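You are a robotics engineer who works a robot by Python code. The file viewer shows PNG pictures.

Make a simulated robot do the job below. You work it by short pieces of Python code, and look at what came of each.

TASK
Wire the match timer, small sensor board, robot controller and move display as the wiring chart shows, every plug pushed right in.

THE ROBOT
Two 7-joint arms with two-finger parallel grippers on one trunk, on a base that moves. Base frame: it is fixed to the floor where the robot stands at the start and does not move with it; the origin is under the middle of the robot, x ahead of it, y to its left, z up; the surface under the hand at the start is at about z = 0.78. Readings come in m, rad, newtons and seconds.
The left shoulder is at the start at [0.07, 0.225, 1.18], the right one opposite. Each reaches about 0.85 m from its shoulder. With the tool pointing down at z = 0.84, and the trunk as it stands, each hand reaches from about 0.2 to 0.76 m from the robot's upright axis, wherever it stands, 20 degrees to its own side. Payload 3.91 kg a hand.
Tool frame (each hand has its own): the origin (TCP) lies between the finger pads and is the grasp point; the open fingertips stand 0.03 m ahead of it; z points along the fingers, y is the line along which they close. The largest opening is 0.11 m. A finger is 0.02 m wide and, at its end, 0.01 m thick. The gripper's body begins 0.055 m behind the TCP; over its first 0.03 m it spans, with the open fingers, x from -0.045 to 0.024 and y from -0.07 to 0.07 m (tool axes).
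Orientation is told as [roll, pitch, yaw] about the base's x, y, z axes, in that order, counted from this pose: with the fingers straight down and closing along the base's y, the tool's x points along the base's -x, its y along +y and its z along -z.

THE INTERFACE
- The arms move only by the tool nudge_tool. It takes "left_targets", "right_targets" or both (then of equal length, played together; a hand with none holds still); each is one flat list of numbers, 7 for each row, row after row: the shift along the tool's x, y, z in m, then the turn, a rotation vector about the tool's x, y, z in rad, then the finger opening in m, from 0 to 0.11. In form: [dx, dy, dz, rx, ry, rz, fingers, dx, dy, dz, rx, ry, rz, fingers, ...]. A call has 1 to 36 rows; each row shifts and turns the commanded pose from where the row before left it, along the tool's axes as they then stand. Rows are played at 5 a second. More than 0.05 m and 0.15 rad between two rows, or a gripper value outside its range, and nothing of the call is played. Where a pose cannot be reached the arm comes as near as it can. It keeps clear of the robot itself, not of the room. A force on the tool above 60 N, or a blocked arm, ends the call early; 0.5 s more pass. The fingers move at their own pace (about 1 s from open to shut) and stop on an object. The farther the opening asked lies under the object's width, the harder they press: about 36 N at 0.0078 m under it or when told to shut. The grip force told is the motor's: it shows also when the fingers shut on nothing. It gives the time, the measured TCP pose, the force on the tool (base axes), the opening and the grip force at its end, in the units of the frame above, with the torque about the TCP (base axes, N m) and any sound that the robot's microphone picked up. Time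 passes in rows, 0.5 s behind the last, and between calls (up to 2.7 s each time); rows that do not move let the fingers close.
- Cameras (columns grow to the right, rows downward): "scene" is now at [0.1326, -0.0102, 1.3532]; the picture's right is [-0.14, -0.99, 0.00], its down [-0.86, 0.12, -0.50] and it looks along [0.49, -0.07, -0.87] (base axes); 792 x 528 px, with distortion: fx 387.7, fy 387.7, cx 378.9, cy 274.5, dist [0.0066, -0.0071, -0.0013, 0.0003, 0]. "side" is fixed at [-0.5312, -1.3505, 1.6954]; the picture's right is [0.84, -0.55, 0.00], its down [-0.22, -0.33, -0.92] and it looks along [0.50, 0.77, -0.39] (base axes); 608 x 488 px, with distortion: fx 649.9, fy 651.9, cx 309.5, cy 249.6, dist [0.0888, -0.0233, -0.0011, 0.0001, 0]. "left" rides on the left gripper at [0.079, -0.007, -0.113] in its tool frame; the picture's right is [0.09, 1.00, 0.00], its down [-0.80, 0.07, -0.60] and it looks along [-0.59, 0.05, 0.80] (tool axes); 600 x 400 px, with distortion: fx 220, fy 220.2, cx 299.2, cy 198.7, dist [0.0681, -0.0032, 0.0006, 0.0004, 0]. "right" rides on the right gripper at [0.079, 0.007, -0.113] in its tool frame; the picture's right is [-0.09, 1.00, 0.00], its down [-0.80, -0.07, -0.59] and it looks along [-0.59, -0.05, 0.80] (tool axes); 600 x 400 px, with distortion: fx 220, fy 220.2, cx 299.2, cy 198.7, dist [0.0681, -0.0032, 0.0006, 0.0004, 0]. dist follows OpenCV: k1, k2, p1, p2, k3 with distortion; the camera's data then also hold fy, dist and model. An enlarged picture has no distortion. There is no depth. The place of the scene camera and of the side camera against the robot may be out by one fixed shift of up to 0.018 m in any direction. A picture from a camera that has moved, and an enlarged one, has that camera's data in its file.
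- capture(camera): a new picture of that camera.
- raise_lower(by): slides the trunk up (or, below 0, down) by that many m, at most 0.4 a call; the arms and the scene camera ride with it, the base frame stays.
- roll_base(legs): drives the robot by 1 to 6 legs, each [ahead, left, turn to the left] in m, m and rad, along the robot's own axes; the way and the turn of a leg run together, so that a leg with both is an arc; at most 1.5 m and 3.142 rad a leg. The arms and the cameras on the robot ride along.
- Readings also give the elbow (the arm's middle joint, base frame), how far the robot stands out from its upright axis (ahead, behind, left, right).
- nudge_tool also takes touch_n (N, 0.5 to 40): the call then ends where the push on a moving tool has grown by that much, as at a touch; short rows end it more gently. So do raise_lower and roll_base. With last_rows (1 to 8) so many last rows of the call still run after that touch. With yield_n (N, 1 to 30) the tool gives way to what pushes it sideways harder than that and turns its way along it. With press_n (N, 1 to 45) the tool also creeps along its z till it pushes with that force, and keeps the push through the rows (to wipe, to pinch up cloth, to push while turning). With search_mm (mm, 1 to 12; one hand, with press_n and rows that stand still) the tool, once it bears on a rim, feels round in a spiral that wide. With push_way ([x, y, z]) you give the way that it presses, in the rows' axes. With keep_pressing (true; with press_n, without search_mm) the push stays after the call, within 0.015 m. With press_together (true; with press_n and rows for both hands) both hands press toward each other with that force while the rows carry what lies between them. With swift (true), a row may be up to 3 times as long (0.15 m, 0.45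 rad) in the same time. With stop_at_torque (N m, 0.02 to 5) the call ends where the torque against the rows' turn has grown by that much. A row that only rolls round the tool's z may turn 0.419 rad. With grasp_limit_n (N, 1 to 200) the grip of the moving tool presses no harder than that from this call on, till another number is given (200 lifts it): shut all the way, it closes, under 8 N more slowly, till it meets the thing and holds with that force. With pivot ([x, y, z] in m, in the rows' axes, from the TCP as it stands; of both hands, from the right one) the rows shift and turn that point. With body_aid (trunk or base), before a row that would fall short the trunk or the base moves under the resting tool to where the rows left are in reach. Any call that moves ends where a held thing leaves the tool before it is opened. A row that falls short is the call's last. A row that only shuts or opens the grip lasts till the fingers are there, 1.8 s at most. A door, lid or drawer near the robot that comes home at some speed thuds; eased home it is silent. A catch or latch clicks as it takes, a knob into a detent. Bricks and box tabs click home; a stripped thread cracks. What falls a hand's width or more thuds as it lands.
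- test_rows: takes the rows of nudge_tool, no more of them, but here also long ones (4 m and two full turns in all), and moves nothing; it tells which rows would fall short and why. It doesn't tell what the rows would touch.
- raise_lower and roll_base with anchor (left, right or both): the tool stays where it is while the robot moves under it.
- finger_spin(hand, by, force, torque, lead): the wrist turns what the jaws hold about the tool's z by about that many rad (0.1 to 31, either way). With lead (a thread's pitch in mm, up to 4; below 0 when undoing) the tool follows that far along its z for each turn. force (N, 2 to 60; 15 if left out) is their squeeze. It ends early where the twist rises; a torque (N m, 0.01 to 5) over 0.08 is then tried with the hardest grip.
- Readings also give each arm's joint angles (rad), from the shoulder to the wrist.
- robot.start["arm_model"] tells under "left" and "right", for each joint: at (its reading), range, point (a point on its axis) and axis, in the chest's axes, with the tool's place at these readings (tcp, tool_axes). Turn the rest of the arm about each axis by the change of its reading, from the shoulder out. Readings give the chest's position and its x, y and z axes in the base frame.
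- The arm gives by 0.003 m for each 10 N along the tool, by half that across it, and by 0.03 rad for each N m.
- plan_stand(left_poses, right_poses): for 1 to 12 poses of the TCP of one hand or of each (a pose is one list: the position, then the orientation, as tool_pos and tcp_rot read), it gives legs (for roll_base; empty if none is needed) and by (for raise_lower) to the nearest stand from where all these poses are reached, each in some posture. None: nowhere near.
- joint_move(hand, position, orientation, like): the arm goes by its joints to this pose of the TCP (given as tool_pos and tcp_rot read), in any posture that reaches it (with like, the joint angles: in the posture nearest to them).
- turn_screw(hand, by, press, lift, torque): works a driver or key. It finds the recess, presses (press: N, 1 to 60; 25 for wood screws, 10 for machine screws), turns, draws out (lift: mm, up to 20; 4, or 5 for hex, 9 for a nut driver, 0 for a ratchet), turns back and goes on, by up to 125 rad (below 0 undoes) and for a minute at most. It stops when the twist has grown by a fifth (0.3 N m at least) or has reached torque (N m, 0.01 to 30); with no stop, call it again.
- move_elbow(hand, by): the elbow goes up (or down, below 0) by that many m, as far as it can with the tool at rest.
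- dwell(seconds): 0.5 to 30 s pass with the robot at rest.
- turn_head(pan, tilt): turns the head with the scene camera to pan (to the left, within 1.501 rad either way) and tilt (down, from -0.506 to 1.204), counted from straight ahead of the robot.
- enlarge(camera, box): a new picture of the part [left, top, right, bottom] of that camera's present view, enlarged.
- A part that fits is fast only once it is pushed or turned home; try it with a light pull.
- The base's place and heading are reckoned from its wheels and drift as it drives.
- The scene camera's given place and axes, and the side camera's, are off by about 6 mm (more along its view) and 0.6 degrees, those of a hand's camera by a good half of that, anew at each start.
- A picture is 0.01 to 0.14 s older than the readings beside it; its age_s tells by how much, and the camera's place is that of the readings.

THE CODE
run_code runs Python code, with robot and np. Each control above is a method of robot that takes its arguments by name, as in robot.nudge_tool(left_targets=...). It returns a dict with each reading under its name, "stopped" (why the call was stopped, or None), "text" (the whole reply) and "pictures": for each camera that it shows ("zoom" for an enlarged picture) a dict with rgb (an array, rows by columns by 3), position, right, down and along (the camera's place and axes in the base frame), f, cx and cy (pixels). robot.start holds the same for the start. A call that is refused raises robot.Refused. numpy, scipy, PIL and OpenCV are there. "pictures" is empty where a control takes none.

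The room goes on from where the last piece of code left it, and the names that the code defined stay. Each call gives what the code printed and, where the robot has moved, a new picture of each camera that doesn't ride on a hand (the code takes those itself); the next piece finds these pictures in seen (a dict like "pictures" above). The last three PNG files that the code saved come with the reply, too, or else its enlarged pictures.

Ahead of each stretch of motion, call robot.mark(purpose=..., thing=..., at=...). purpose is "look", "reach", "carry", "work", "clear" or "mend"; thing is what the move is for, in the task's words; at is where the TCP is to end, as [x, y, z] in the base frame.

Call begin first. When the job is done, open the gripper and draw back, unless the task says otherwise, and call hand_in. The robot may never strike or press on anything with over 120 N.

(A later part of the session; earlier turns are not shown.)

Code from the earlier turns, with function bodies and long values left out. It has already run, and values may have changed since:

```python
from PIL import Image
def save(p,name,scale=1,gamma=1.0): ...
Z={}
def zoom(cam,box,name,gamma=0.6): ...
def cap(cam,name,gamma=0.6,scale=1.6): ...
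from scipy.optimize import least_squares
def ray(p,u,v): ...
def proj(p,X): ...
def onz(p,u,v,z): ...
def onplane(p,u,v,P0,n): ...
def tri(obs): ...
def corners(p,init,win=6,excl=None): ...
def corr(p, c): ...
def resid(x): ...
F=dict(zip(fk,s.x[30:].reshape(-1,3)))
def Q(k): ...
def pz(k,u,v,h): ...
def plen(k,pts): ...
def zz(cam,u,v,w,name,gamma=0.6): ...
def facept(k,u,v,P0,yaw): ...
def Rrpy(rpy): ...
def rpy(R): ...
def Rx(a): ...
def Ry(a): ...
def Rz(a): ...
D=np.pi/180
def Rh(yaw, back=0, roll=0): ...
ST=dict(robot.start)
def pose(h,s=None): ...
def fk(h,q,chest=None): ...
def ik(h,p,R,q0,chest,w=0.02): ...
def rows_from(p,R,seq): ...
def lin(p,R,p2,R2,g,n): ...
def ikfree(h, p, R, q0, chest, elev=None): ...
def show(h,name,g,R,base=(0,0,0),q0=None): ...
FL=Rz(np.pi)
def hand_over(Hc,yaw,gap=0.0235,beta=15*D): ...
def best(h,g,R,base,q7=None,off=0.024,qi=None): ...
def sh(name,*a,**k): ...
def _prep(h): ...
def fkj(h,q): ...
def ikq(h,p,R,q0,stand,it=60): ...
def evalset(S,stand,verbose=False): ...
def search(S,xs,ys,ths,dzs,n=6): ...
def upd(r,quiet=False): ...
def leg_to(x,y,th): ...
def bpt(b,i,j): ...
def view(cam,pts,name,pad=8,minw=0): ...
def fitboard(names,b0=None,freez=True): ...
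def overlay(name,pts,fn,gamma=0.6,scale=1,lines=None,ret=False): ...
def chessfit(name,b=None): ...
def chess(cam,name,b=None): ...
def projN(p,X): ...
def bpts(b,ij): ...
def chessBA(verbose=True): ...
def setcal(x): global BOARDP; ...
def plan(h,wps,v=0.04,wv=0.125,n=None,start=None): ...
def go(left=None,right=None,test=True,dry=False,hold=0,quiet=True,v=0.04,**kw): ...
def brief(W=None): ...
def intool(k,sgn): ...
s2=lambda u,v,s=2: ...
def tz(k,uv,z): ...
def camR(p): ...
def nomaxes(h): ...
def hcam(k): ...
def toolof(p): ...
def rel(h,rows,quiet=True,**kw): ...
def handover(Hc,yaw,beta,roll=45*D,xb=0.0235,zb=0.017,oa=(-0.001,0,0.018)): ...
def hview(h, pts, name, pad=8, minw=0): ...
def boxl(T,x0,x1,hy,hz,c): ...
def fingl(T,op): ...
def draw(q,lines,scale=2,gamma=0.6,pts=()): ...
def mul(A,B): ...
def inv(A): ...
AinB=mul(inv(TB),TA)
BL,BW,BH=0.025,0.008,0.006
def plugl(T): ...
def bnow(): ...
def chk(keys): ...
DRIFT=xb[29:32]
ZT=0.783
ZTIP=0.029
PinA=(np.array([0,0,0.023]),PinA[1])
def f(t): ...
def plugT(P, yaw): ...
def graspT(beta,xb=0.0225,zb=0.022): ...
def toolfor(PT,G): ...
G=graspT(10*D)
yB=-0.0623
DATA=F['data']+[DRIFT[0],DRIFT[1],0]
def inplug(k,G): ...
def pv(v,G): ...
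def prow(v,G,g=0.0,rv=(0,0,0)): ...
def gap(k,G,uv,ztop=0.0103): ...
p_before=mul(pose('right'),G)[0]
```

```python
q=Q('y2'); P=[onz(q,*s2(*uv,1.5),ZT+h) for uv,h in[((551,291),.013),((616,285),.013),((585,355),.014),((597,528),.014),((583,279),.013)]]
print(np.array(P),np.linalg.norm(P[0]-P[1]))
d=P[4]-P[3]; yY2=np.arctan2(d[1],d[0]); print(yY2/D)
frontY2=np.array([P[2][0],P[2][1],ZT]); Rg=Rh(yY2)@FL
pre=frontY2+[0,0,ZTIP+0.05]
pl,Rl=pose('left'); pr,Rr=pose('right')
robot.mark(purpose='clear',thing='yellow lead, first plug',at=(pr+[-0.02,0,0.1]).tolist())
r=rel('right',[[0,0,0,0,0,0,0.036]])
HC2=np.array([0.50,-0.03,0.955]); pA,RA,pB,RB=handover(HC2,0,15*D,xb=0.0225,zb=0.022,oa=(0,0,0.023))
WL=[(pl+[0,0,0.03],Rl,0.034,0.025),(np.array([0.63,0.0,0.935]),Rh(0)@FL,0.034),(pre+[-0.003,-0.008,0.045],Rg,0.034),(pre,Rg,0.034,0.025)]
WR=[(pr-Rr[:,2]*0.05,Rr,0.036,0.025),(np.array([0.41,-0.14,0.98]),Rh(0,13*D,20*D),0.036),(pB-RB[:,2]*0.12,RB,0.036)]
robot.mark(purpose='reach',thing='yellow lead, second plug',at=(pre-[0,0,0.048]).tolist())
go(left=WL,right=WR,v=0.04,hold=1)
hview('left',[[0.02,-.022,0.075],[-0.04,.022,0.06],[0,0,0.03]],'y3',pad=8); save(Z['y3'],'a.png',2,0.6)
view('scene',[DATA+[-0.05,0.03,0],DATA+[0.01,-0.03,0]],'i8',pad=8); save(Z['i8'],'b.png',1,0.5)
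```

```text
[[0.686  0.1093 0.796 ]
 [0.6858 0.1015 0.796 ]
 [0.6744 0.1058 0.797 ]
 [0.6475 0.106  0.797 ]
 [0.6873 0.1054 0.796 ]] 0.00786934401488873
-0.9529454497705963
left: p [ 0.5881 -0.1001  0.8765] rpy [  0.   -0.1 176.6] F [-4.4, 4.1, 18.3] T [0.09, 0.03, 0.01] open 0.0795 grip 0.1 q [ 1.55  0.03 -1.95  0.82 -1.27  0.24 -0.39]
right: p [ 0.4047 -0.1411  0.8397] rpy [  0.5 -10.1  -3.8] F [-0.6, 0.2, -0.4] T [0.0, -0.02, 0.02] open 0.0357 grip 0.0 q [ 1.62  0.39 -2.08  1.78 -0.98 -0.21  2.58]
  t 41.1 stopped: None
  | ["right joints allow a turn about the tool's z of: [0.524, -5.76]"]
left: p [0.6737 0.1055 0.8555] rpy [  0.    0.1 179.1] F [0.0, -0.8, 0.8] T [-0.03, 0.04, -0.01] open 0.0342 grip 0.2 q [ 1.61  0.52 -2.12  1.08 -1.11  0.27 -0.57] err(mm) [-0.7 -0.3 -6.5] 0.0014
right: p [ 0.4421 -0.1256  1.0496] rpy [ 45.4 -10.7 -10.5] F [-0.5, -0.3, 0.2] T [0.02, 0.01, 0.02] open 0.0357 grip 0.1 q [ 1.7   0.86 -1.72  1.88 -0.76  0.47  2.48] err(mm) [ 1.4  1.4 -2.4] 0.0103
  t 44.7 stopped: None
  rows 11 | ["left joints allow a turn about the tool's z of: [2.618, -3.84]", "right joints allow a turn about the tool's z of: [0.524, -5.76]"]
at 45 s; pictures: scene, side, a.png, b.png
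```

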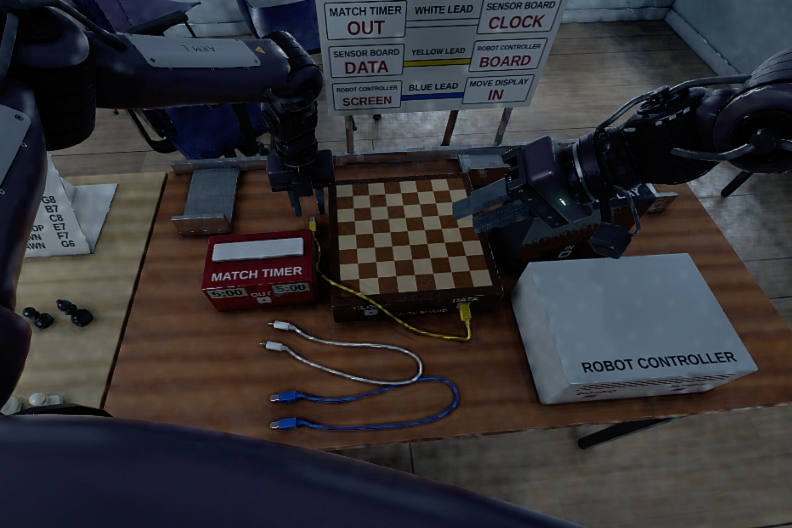

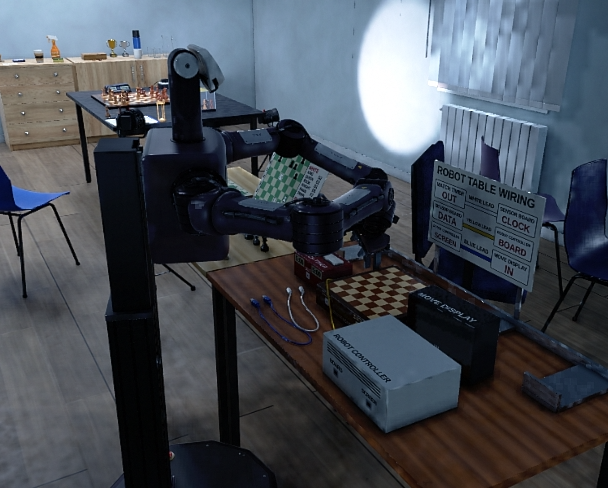

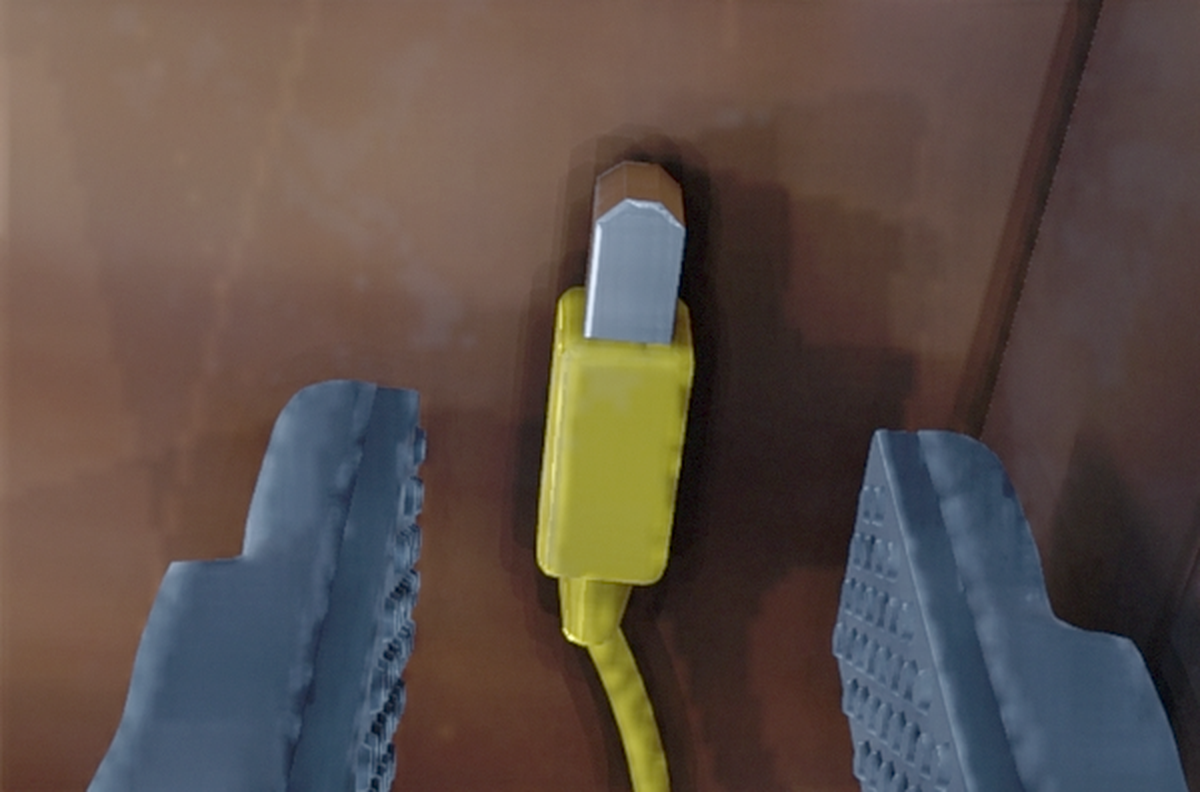

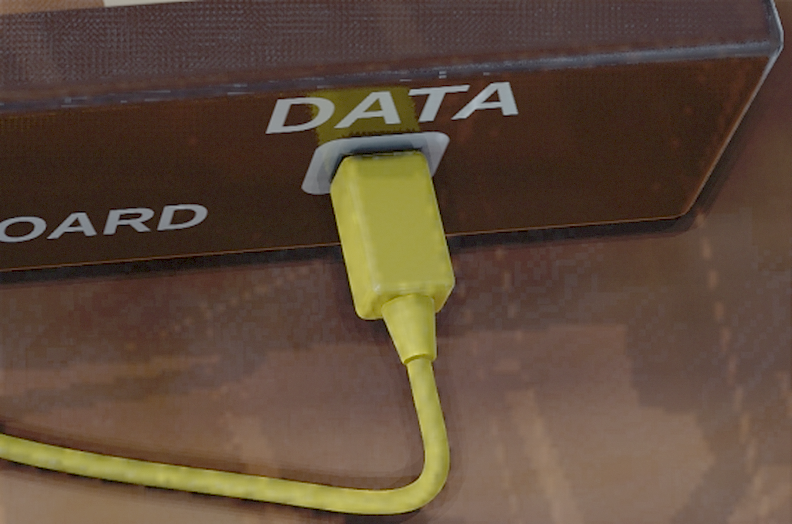

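```python
def edge_plug(k,base,shoulder,htop=0.013,s=2):
    p,R=pose(Z[k]['cam']); p2,_=toolof(Z[k]); z=(p[2]+p2[2])/2-(ZT+htop); q=hcam(k)
    B=[onplane(q,*s2(*uv,s),[0,0,z],[0,0,1]) for uv in base]; S=[onplane(q,*s2(*uv,s),[0,0,z],[0,0,1]) for uv in shoulder]
    b=np.mean(B,0); d=np.mean(S,0)-b; print('front',1000*b,'width',1000*np.linalg.norm(B[0]-B[1]),1000*np.linalg.norm(S[0]-S[1]),'len',1000*np.linalg.norm(d),'angle',np.arctan2(d[1],d[0])/D)
    return b,np.arctan2(d[1],d[0])
b,ang=edge_plug('y3',[(585,337),(672,343)],[(595,222),(686,228)])
dz=b[2]+0.013-ZTIP-0.002; print(dz)
r=rel('left',[[b[0],b[1],dz*0.5,0,0,0,0.034],[0,0,dz*0.35,0,0,0,0.034],[0,0,dz*0.15,0,0,0,0.034]],touch_n=4)
r=rel('left',[[0,0,0,0,0,0,0.006]])
hview('left',[[0.02,-.022,0.025],[-0.04,.03,0.015]],'y4',pad=10)
Image.fromarray(draw(hcam('y4'),plugl(PinA),2)).save('a.png')
```

```text
front [ 2.2193 -0.5639 59.0312] width 8.091611719131526 8.152866007551847 len 10.958451535421547 angle -0.16752753526138134
0.0410311991355712
left: p [0.6784 0.1054 0.8132] rpy [  0.    0.1 179.1] F [-0.3, -0.2, -0.1] T [0.01, -0.01, 0.01] open 0.0342 grip 0.0 q [ 1.52  0.48 -2.13  0.97 -1.04  0.27 -0.59]
right: p [ 0.4432 -0.1262  1.0485] rpy [ 45.4 -10.7 -10.5] F [0.6, -0.8, -0.3] T [0.06, 0.03, 0.0] open 0.0357 grip 0.0 q [ 1.7   0.86 -1.72  1.88 -0.76  0.47  2.48]
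  t 46.9 stopped: None
  | ["left joints allow a turn about the tool's z of: [2.618, -4.014]"]
left: p [0.6785 0.1057 0.8131] rpy [ -0.1  -0.1 179.1] F [0.3, -0.8, -0.2] T [0.02, 0.02, 0.01] open 0.012 grip 28.2 q [ 1.52  0.48 -2.13  0.97 -1.04  0.28 -0.59]
right: p [ 0.4432 -0.1264  1.0484] rpy [ 45.4 -10.7 -10.5] F [0.3, -0.4, -0.4] T [0.02, 0.0, 0.03] open 0.0357 grip 0.1 q [ 1.7   0.86 -1.72  1.88 -0.76  0.47  2.48]
  t 48.1 stopped: None
  | ["left joints allow a turn about the tool's z of: [2.618, -4.014]"]
at 48 s; pictures: scene, side, a.png
```

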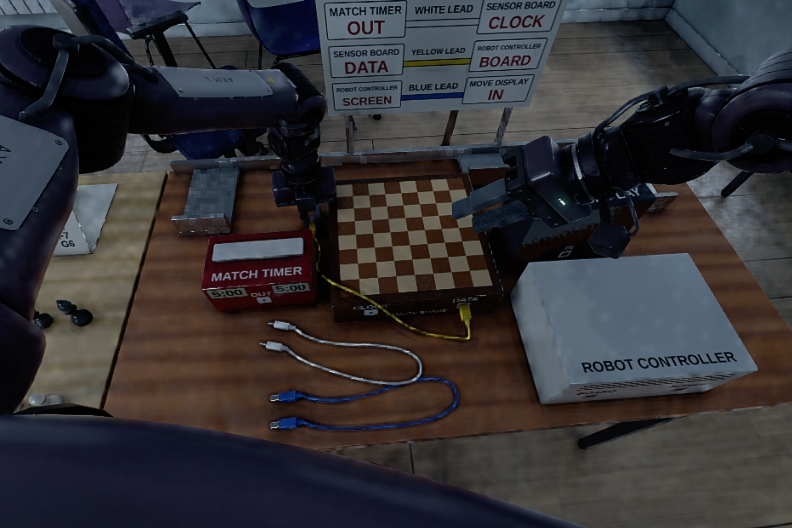

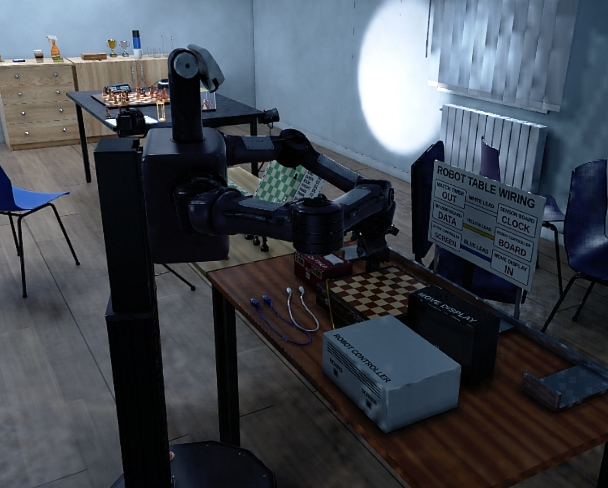

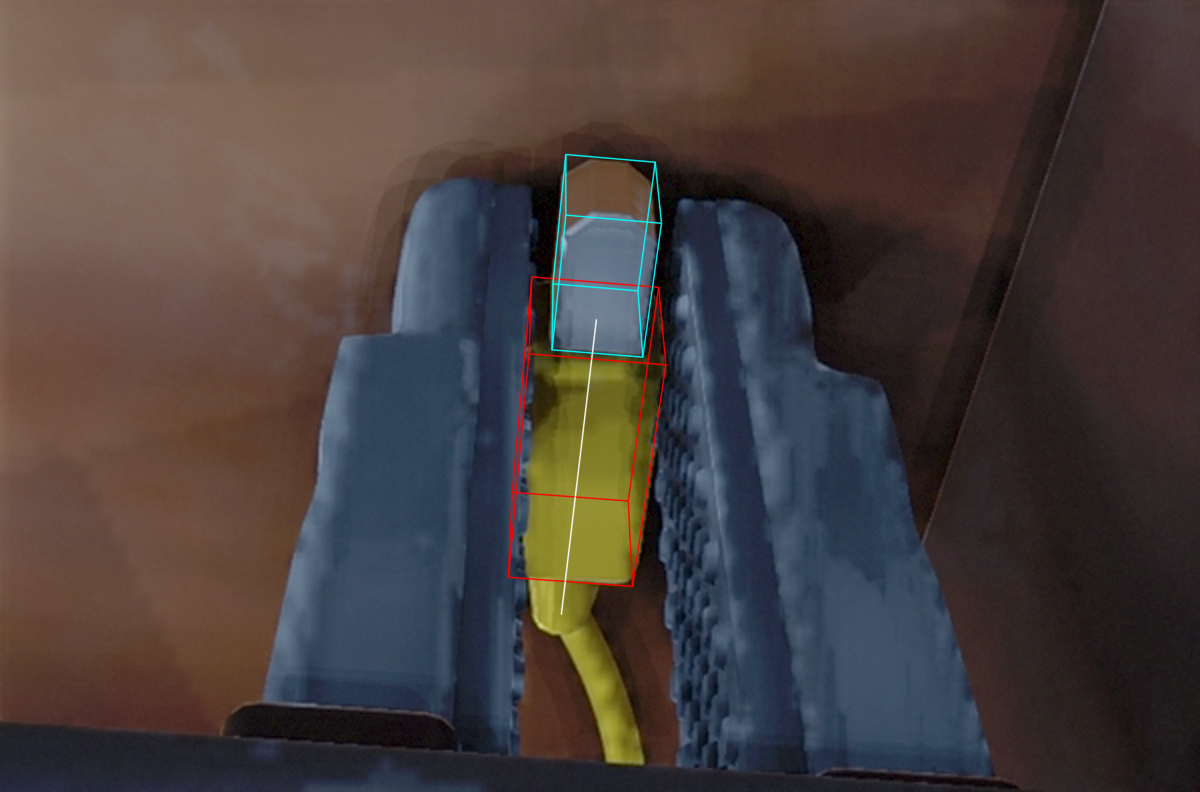

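```python
pl,Rl=pose('left'); pr,Rr=pose('right')
HOFF=np.array([0.003,-0.0002,-0.0025])
WL=[(pl+[-0.003,0,0.06],Rl,0.006,0.025),(np.array([0.65,0.085,0.94]),Rh(0,0,-5*D)@FL,0.006),(np.array([0.58,0.03,0.975]),Rh(0,0,-28*D)@FL,0.006),(pA,RA,0.006)]
WR=[(pB+RB@HOFF-RB[:,2]*0.045,RB,0.036)]
robot.mark(purpose='carry',thing='yellow lead, second plug: to the other hand for a quarter roll',at=pA.tolist())
go(left=WL,right=WR,v=0.03,hold=1)
def meet(tag,t=None):
    global AinB
    hview('right',[[0.025,-.02,0.067],[-0.045,.02,0.06]],tag+'R',pad=10); hview('left',[[0.02,-.022,0.025],[-0.04,.03,0.015]],tag+'L',pad=10)
    TA=pose('left'); TB=pose('right'); AinB=mul(inv(TB),TA); A2=mul(inv(toolof(Z[tag+'R'])),toolof(Z[tag+'L'])); print(AinB[0],A2[0])
    AinB=((AinB[0]+A2[0])/2+HOFF,AinB[1])
    Image.fromarray(draw(hcam(tag+'R'),plugl(mul(AinB,PinA))+fingl(AinB,0.012))).save('a.png')
    Image.fromarray(draw(hcam(tag+'L'),plugl(PinA)+fingl(inv(AinB),0.036))).save('b.png')
meet('m2')
```

```text
left: p [ 0.4983 -0.0119  0.9714] rpy [ 44.9   0.1 180. ] F [0.0, 0.3, 0.2] T [0.0, 0.0, 0.0] open 0.0121 grip 21.9 q [ 1.55  1.1  -1.8   2.05 -0.58  0.06 -0.25] err(mm) [-1.7  1.8  0.1] 0.0018
right: p [ 0.4551 -0.0767  1.0027] rpy [ 45.9 -10.7 -10.5] F [0.7, -0.6, 0.3] T [-0.01, -0.02, -0.02] open 0.0357 grip 0.1 q [ 1.6   0.72 -1.76  1.84 -0.66  0.35  2.5 ] err(mm) [-1.5  0.4  0.9] 0.0039
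  t 51.9 stopped: None
  rows 13 | ["left joints allow a turn about the tool's z of: [2.793, -3.316]", "right joints allow a turn about the tool's z of: [0.524, -5.934]"]
[-0.0243  0.0237  0.0768] [-0.0234  0.0224  0.0793]
at 52 s; pictures: scene, side, a.png, b.png
```

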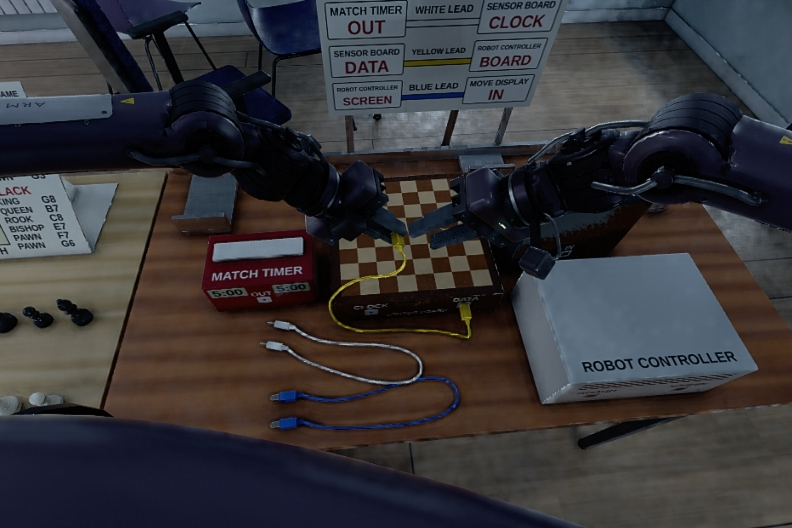

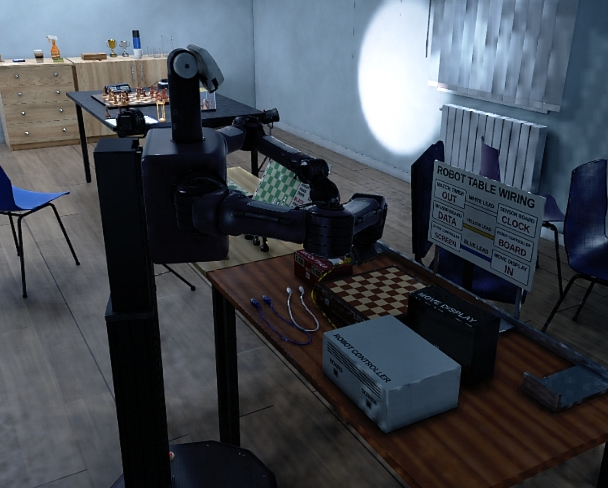

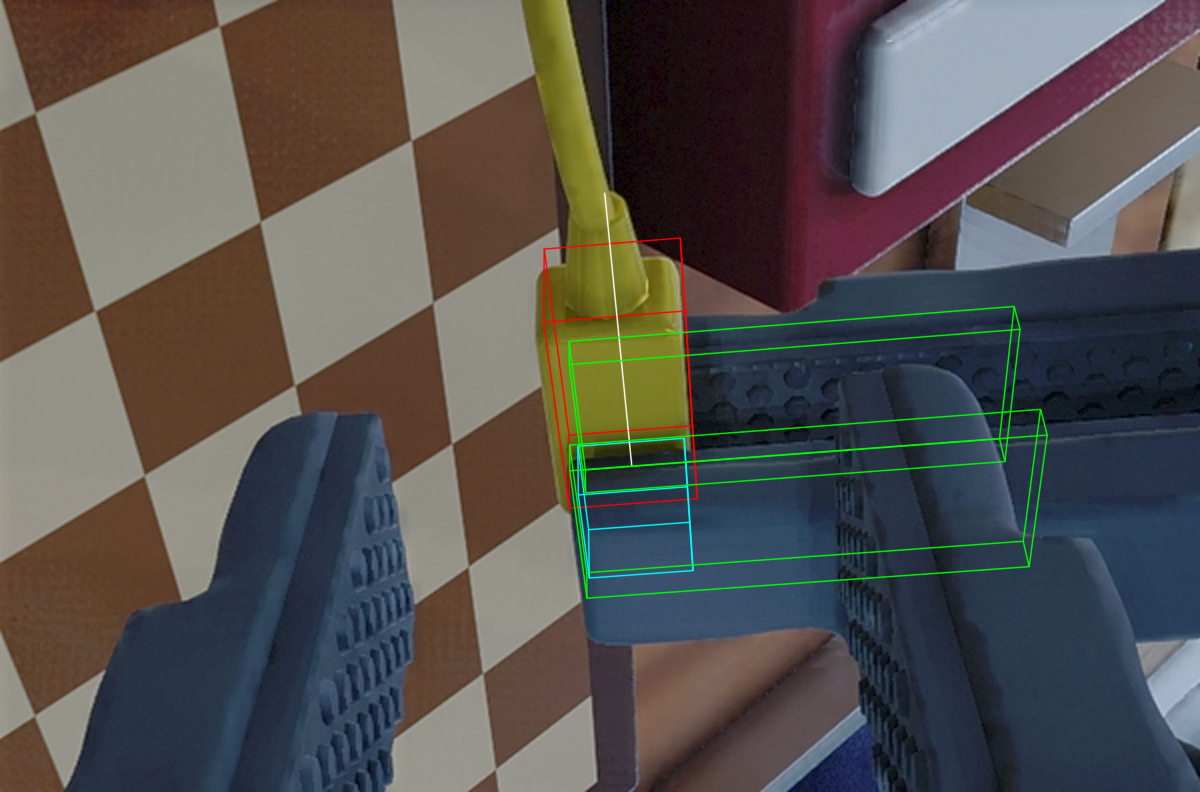

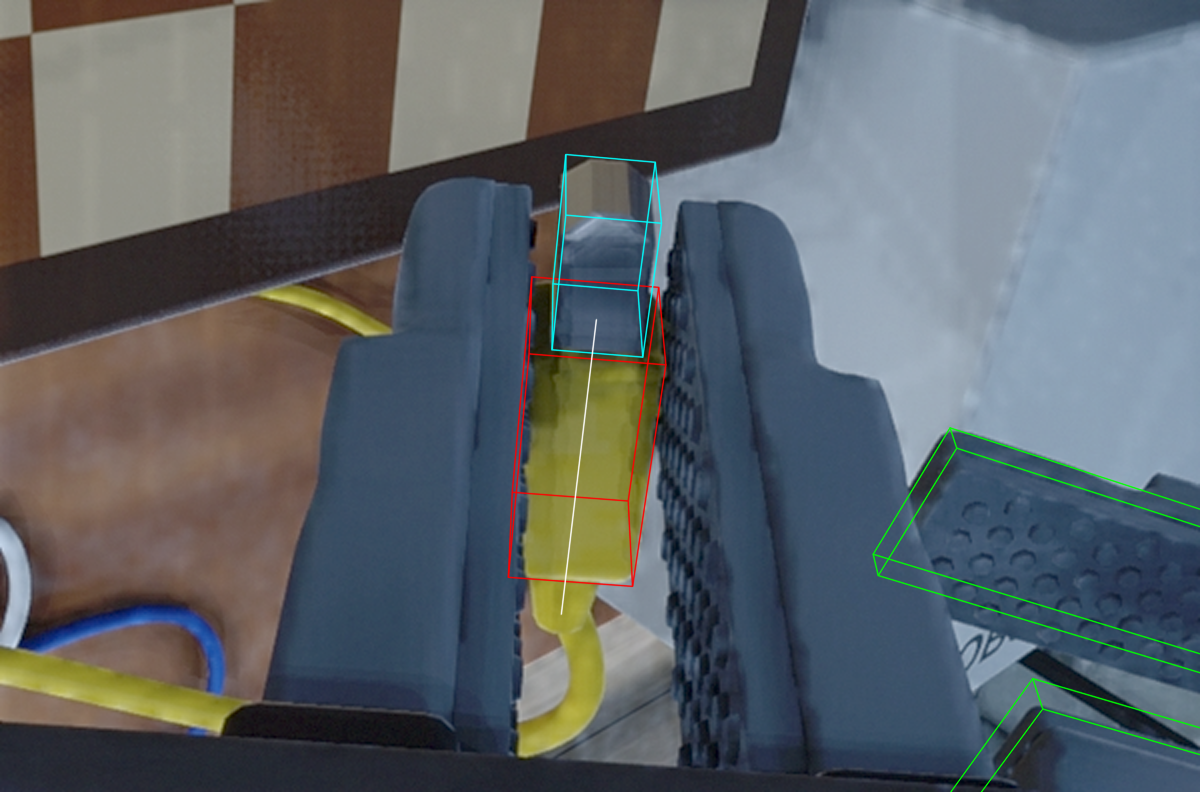

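```python
def fitmeet(tag,cornerA,rear,cornerB):
    def f(t):
        T=(AinB[0]+t,AinB[1]); r=[]
        c=min([T[0]+T[1]@[-.0095,s*.0066,ZTIP] for s in(-1,1)],key=lambda X:X[2])
        if cornerA: r+=list(proj(hcam(tag+'R'),c)-s2(*cornerA))
        P=mul(T,PinA); r+=list(proj(hcam(tag+'R'),P[0]+P[1]@[-BL,0,0])-s2(*rear))
        Ti=inv(T); r+=list(proj(hcam(tag+'L'),Ti[0]+Ti[1]@[-.0095,-0.0186,ZTIP])-s2(*cornerB))
        return r
    s_=least_squares(f,np.zeros(3),x_scale=0.01); print('fit',s_.x,s_.fun.round(1)); return mul((AinB[0]+s_.x,AinB[1]),PinA)
def take(PinB,G,thing):
    sh_=PinB[0]-G[0]-[0,0.0003,0]; print('shift',sh_); TB=pose('right')
    robot.mark(purpose='reach',thing=thing+' (from the left hand)',at=(TB[0]+TB[1]@sh_).tolist())
    z=sh_[2]
    r=rel('right',[[sh_[0]*.7,sh_[1]*0.7,z*.27,0,0,0,0.036],[sh_[0]*.3,sh_[1]*0.3,z*.33,0,0,0,0.036],[0,0,z*.27,0,0,0,0.036],[0,0,z*.13,0,0,0,0.036]],touch_n=4)
    if r['stopped']: return False
    r=rel('right',[[0,0,0,0,0,0,0.0]])
    if ST['right_opening']>0.0125 and ST['right_grip_force']>20:
        robot.mark(purpose='clear',thing=thing,at=pose('left')[0].tolist())
        rel('left',[[0,0,0,0,0,0,0.03]]); return True
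    return False
PinB=fitmeet('m2',(572,459),(607,293),(953,447)); G=graspT(15*D); print(PinB[1][:,0],G[1][:,0])
print(take(PinB,G,'yellow lead, second plug'))
hview('right',[[0.025,-.02,0.02],[-0.04,.02,0.02]],'h4',pad=10); Image.fromarray(draw(hcam('h4'),plugl(G),1.5)).save('a.png')
```

```text
fit [-0.0009 -0.0002 -0.0006] [-1.8 -2.   2.5 -1.7 -2.8  3. ]
[-0.9665 -0.0029  0.2568] [-0.9659  0.      0.2588]
shift [ 0.0001 -0.0006  0.0471]
left: p [ 0.4985 -0.0117  0.9713] rpy [ 44.9   0.1 179.9] F [0.4, 0.0, 0.1] T [-0.01, -0.02, -0.03] open 0.0121 grip 22.3 q [ 1.55  1.1  -1.8   2.05 -0.58  0.06 -0.25]
right: p [ 0.4674 -0.0427  0.9694] rpy [ 45.9 -10.7 -10.5] F [0.0, 0.3, -0.9] T [-0.01, 0.01, 0.01] open 0.0357 grip 0.0 q [ 1.52  0.61 -1.76  1.78 -0.62  0.27  2.49]
  t 54.4 stopped: None
  | ["right joints allow a turn about the tool's z of: [0.698, -5.934]"]
left: p [ 0.4984 -0.0116  0.9717] rpy [ 44.9   0.1 179.9] F [-0.1, 1.6, 0.2] T [-0.04, 0.0, -0.02] open 0.0121 grip 22.0 q [ 1.55  1.1  -1.8   2.05 -0.59  0.06 -0.25]
right: p [ 0.466  -0.0435  0.9693] rpy [ 45.9 -10.5 -10.6] F [0.5, -0.7, -1.1] T [-0.01, 0.03, -0.02] open 0.0138 grip 36.1 q [ 1.52  0.61 -1.76  1.78 -0.62  0.27  2.49]
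  t 55.1 stopped: None
  | ["right joints allow a turn about the tool's z of: [0.698, -5.934]"]
left: p [ 0.4984 -0.0116  0.9714] rpy [ 44.9  -0.1 179.9] F [0.5, -0.7, 0.5] T [-0.01, -0.01, -0.01] open 0.03 grip 0.0 q [ 1.55  1.1  -1.8   2.06 -0.59  0.06 -0.24]
right: p [ 0.4663 -0.043   0.9696] rpy [ 46.2 -10.4 -10.6] F [-0.5, -0.4, 0.4] T [-0.04, 0.03, 0.05] open 0.0138 grip 36.3 q [ 1.54  0.61 -1.79  1.78 -0.59  0.28  2.51]
  t 56.1 stopped: None
  | ["left joints allow a turn about the tool's z of: [2.793, -3.316]"]
True
at 56 s; pictures: scene, side, a.png
```

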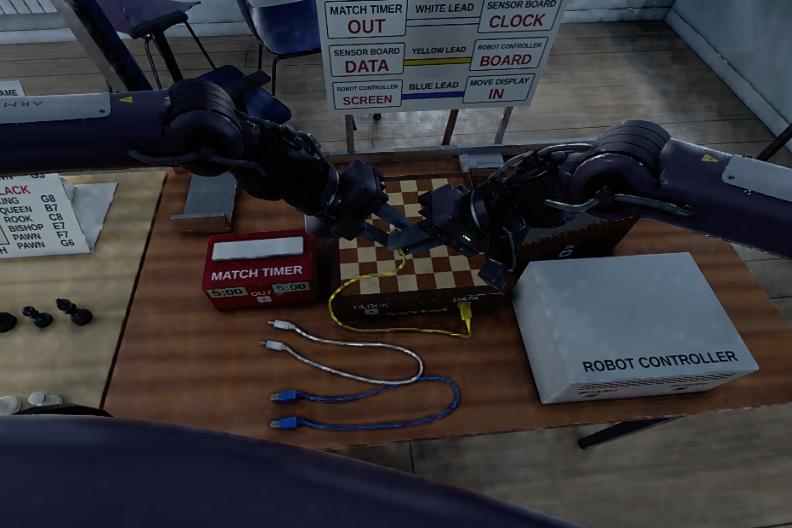

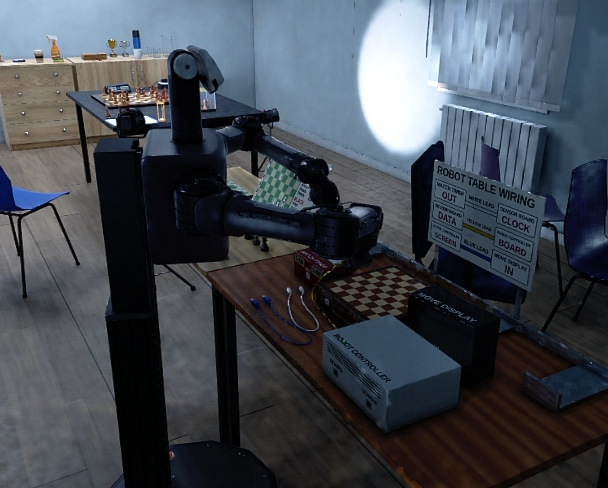

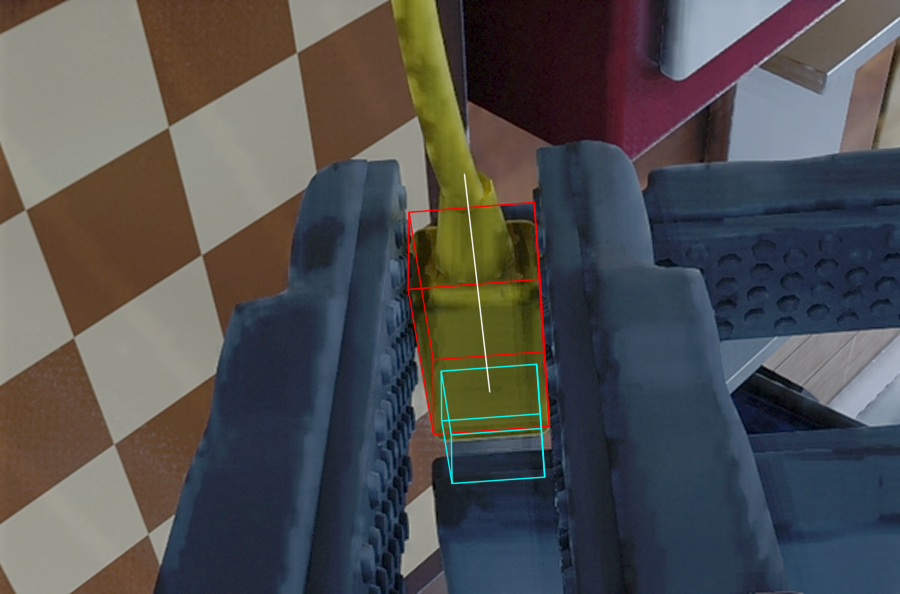

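```python
SC2=[('BOARD','right',[0.229,-0.292,0.8174],Rh(-4.6*D,15*D),2.5),('BOARDpre','right',[0.195,-0.29,0.83],Rh(-4.6*D,15*D),2.5),('BOARDup','right',[0.2,-0.28,0.93],Rh(-4.6*D,15*D),2.5),('SCREEN','right',[0.218,-0.43,0.8174],Rh(-4.6*D,15*D),2.5),('SCREENpre','right',[0.185,-0.43,0.83],Rh(-4.6*D,15*D),2.5),('SCREENup','right',[0.19,-0.42,0.93],Rh(-4.6*D,15*D),2.5),
('pressC','left',[0.385,-0.31,0.897],Rh(0)@FL,-.5),('pressC2','left',[0.38,-0.39,0.897],Rh(0)@FL,-.5),('B1','left',[0.287,0.178,0.79],Rh(88*D)@FL,1.0),('hoA','left',[0.40,-0.18,0.99],Rh(0,0,-45*D)@FL,-.5),('hoB','right',[0.38,-0.18,0.99],Rh(0,15*D,45*D),2.5),
('IN','right',[0.53,-0.364,0.8174],Rh(3*D,20*D),2.5),('INup','right',[0.49,-0.364,0.97],Rh(3*D,20*D),2.5),('dsp','left',[0.59,-0.30,0.90],Rh(-87*D,15*D),1.5),('B2','left',[0.32,0.1,0.79],Rh(88*D)@FL,1.0)]
rr=search(SC2,[-0.13,-0.1,-0.07],[-0.14,-0.1,-0.06],[-0.41,-0.5,-0.6],[0.05,0.09,0.13])
```

```text
[(0.11, (-0.07, -0.06, -0.5, 0.09)), (0.08, (-0.07, -0.06, -0.5, 0.13)), (0.08, (-0.07, -0.06, -0.6, 0.05)), (0.05, (-0.07, -0.1, -0.5, 0.13)), (0.04, (-0.07, -0.06, -0.5, 0.05)), (0.01, (-0.1, -0.06, -0.5, 0.05))]
BOARD       right  [ 1.35  0.53 -1.97  2.   -1.01 -0.6   2.5 ] err 0.0000 margin 0.46 [ 0.05 -0.54  1.2 ]
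BOARDpre    right  [ 1.36  0.59 -1.98  2.13 -1.05 -0.65  2.57] err 0.0000 margin 0.38 [ 0.03 -0.55  1.2 ]
BOARDup     right  [ 1.67  0.53 -1.91  2.32 -1.23 -0.38  2.89] err 0.0003 margin 0.11 [ 0.06 -0.54  1.29]
SCREEN      right  [ 1.31  0.96 -1.88  1.96 -0.88 -0.45  2.01] err 0.0000 margin 0.55 [-0.07 -0.59  1.21]
SCREENpre   right  [ 1.29  1.07 -1.86  2.08 -0.9  -0.49  1.99] err 0.0000 margin 0.43 [-0.1  -0.59  1.22]
SCREENup    right  [ 1.79  1.05 -2.05  2.27 -1.08 -0.28  2.29] err 0.0000 margin 0.24 [-0.09 -0.59  1.29]
pressC      left   [ 1.74  0.03 -2.14  1.3  -1.07  0.31  0.23] err 0.0000 margin 0.40 [ 0.36 -0.05  1.31]
pressC2     left   [ 1.62 -0.27 -2.13  0.8  -1.17  0.43  0.08] err 0.0002 margin 0.13 [ 0.31 -0.12  1.27]
B1          left   [ 0.86  1.73 -1.81  2.21 -0.69 -0.41  0.74] err 0.0000 margin 0.31 [0.23 0.38 1.28]
hoA         left   [ 1.25  1.27 -1.49  2.14 -0.67  0.01 -0.29] err 0.0000 margin 0.37 [0.33 0.3  1.23]
hoB         right  [ 1.38  0.49 -1.57  1.69 -0.79  0.24  2.39] err 0.0000 margin 0.61 [ 0.06 -0.53  1.21]
IN          right  [ 1.32 -0.12 -1.93  0.52 -0.85  0.09  1.77] err 0.0001 margin 0.28 [ 0.16 -0.38  1.19]
INup        right  [ 1.75  0.17 -2.    1.21 -0.96  0.13  2.13] err 0.0000 margin 0.51 [ 0.13 -0.46  1.31]
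dsp         left   [ 1.54  0.09 -2.1   0.57 -0.97  0.52  1.24] err 0.0000 margin 0.47 [ 0.37 -0.03  1.25]
B2          left   [ 0.99  1.46 -1.76  2.15 -0.92 -0.44  1.01] err 0.0000 margin 0.36 [0.28 0.34 1.23]
at 56 s; pictures: none, as the robot has not moved
```

```python
SC3=[s for s in SC2 if s[0] not in('IN','INup','dsp')]
SC3[7]=('pressC2','left',[0.37,-0.38,0.897],Rh(0)@FL,-.5)
rr=search(SC3,[-0.19,-0.15,-0.11],[-0.13,-0.09,-0.05],[-0.41,-0.5,-0.6],[0.05,0.09,0.13],n=12)
```

```text
[(0.29, (-0.15, -0.09, -0.6, 0.13)), (0.29, (-0.19, -0.09, -0.6, 0.09)), (0.27, (-0.11, -0.05, -0.6, 0.13)), (0.27, (-0.15, -0.05, -0.6, 0.05)), (0.26, (-0.11, -0.05, -0.6, 0.09)), (0.26, (-0.19, -0.09, -0.6, 0.13)), (0.25, (-0.19, -0.09, -0.6, 0.05)), (0.24, (-0.15, -0.05, -0.6, 0.09)), (0.24, (-0.19, -0.13, -0.5, 0.13)), (0.23, (-0.11, -0.09, -0.6, 0.13)), (0.23, (-0.15, -0.09, -0.6, 0.09)), (0.22, (-0.19, -0.13, -0.6, 0.09))]
BOARD       right  [ 1.25  0.17 -1.92  1.54 -0.97 -0.49  2.34] err 0.0000 margin 0.50 [-0.   -0.5   1.21]
BOARDpre    right  [ 1.29  0.23 -1.95  1.7  -0.99 -0.53  2.43] err 0.0000 margin 0.48 [-0.01 -0.52  1.22]
BOARDup     right  [ 1.59  0.19 -1.92  1.88 -1.12 -0.32  2.71] err 0.0000 margin 0.29 [ 0.01 -0.52  1.31]
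SCREEN      right  [ 1.28  0.49 -1.89  1.55 -0.86 -0.37  2.02] err 0.0000 margin 0.60 [-0.07 -0.57  1.22]
SCREENpre   right  [ 1.3   0.59 -1.9   1.7  -0.87 -0.41  2.05] err 0.0000 margin 0.59 [-0.1  -0.58  1.23]
SCREENup    right  [ 1.66  0.57 -2.02  1.9  -0.98 -0.23  2.33] err 0.0000 margin 0.49 [-0.08 -0.59  1.32]
pressC      left   [ 1.62  0.27 -2.13  1.2  -1.07  0.24  0.01] err 0.0000 margin 0.40 [ 0.32 -0.06  1.31]
pressC2     left   [ 1.57  0.01 -2.15  0.89 -1.1   0.35 -0.01] err 0.0000 margin 0.37 [ 0.28 -0.13  1.3 ]
B1          left   [ 0.73  1.69 -1.75  1.91 -0.57 -0.2   0.66] err 0.0000 margin 0.61 [0.2  0.31 1.32]
hoA         left   [ 1.31  1.4  -1.66  1.93 -0.56  0.21 -0.45] err 0.0000 margin 0.59 [0.26 0.26 1.29]
hoB         right  [ 1.39  0.02 -1.7   1.12 -0.73  0.42  2.29] err 0.0000 margin 0.42 [ 0.04 -0.47  1.25]
B2          left   [ 0.9   1.51 -1.74  1.87 -0.76 -0.26  0.82] err 0.0000 margin 0.65 [0.23 0.28 1.28]
at 56 s; pictures: none, as the robot has not moved
```

```python
BOARD=F['BOARD']+[DRIFT[0],DRIFT[1],0]; yC=np.arctan2(-(F['ctl_top_FL'][0]-F['ctl_top_FR'][0]),F['ctl_top_FL'][1]-F['ctl_top_FR'][1]); print(yC/D)
robot.mark(purpose='carry',thing='yellow lead, second plug to robot controller BOARD',at=toolfor(plugT(BOARD,yC),G)[0].tolist())
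upd(robot.raise_lower(by=0.06),True)
upd(robot.roll_base(legs=[leg_to(-0.15,-0.09,-0.58)]),True); brief(); print(ST['robot x, y, heading'],ST['chest position'])
chess('scene','cs2',bnow()); d2=fitboard(['cs2'],bnow())
```

```text
-4.420844339708908
left: p [ 0.3061 -0.2721  1.0327] rpy [ 44.9  -0.1 170.4] F [1.1, 0.0, 0.3] T [-0.02, 0.03, -0.04] open 0.03 grip 0.1 q [ 1.57  1.1  -1.83  2.06 -0.58  0.07 -0.24]
right: p [ 0.2697 -0.2998  1.0301] rpy [ 46.3 -10.5 -20.2] F [0.1, 0.6, -0.9] T [-0.01, 0.01, -0.01] open 0.0138 grip 35.6 q [ 1.55  0.61 -1.8   1.78 -0.59  0.28  2.51]
  t 59.9 stopped: None
[-0.1557, -0.0925, -0.58] [-0.1446, -0.0956, 1.2913]
33 0.1633927
['cs2'] d [-0.0023 -0.0025 -0.0002 -0.0005] rms 0.16647514070566907
at 60 s; pictures: scene, side, 183_zoom.png
```

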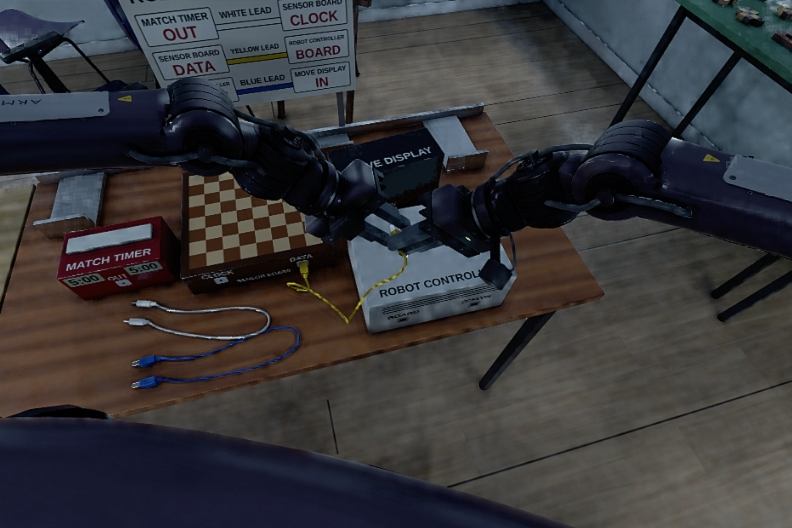

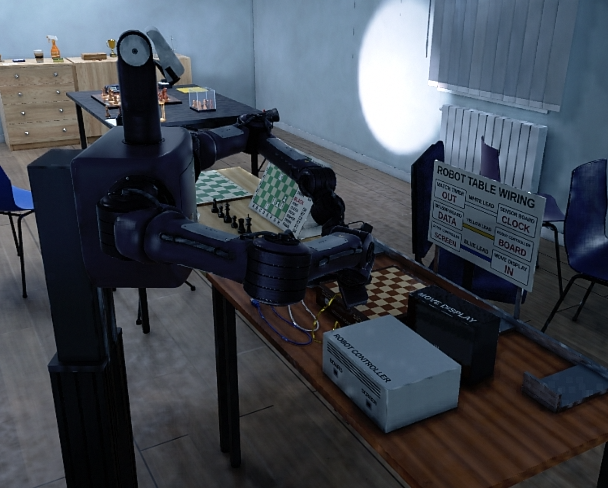

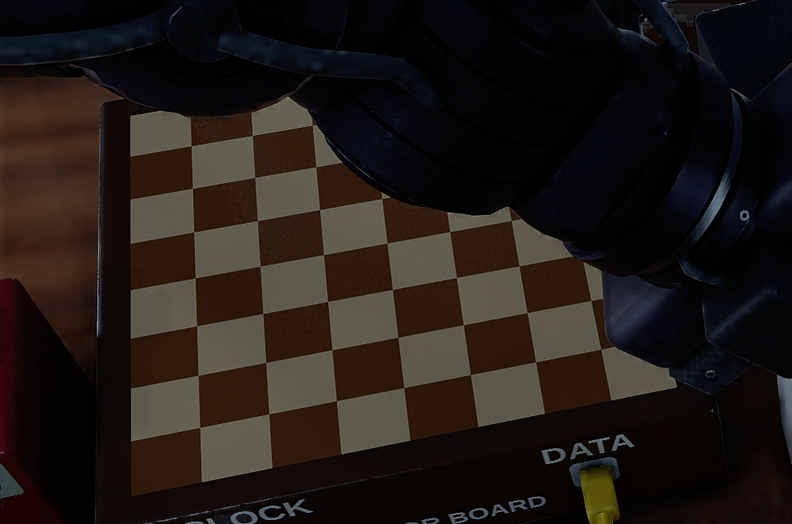

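```python
DRIFT=DRIFT+[d2[0],d2[1],0]; BOARD=F['BOARD']+[DRIFT[0],DRIFT[1],0]; nC=Rz(yC)@[1,0,0]
Tpre=toolfor(plugT(BOARD-nC*0.033,yC),G)
pl,Rl=pose('left'); pr,Rr=pose('right'); a=Rl[:,0]
WL=[(pl+a*0.035+[0,0.003,0.003],Rl,0.03),(np.array([0.375,-0.29,1.005]),Rh(-7*D,0,-25*D)@FL,0.08),(np.array([0.385,-0.31,0.96]),Rh(yC)@FL,0.08),(np.array([0.385,-0.31,0.928]),Rh(yC)@FL,0.08,0.02)]
WR=[(pr-a*0.035+[0,0,-0.005],Rr,0),(np.array([0.195,-0.29,0.97]),Rh(-5*D,15*D,25*D),0),(Tpre[0]+[-0.006,0.0,0.04],Tpre[1],0),(Tpre[0],Tpre[1],0,0.025)]
go(left=WL,right=WR,v=0.035,hold=1)
hview('right',[[0.01,-.025,0.02],[-0.07,.025,0.03]],'j1',pad=10)
Image.fromarray(draw(hcam('j1'),plugl(G),2)).save('a.png'); save(Z['j1'],'b.png',2,0.8)
```

```text
left: p [ 0.3859 -0.3115  0.9264] rpy [  0.2   0.1 175.6] F [0.6, -0.2, -0.3] T [-0.03, 0.01, -0.01] open 0.0799 grip 0.1 q [ 1.62  0.28 -2.02  1.2  -1.17  0.19 -0.12] err(mm) [ 0.9 -1.5 -1.6] 0.0045
right: p [ 0.1889 -0.2912  0.8379] rpy [  0.1 -15.   -4.5] F [0.0, 0.1, -0.4] T [-0.01, 0.01, -0.04] open 0.0138 grip 36.5 q [ 1.45  0.18 -2.12  1.75 -0.88 -0.44  2.57] err(mm) [-0.2 -1.6 -0.6] 0.0024
  t 62.6 stopped: None
  rows 11 | ["left joints allow a turn about the tool's z of: [3.142, -3.316]", "right joints allow a turn about the tool's z of: [3.84, -5.934]"]
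at 63 s; pictures: scene, side, a.png, b.png
```

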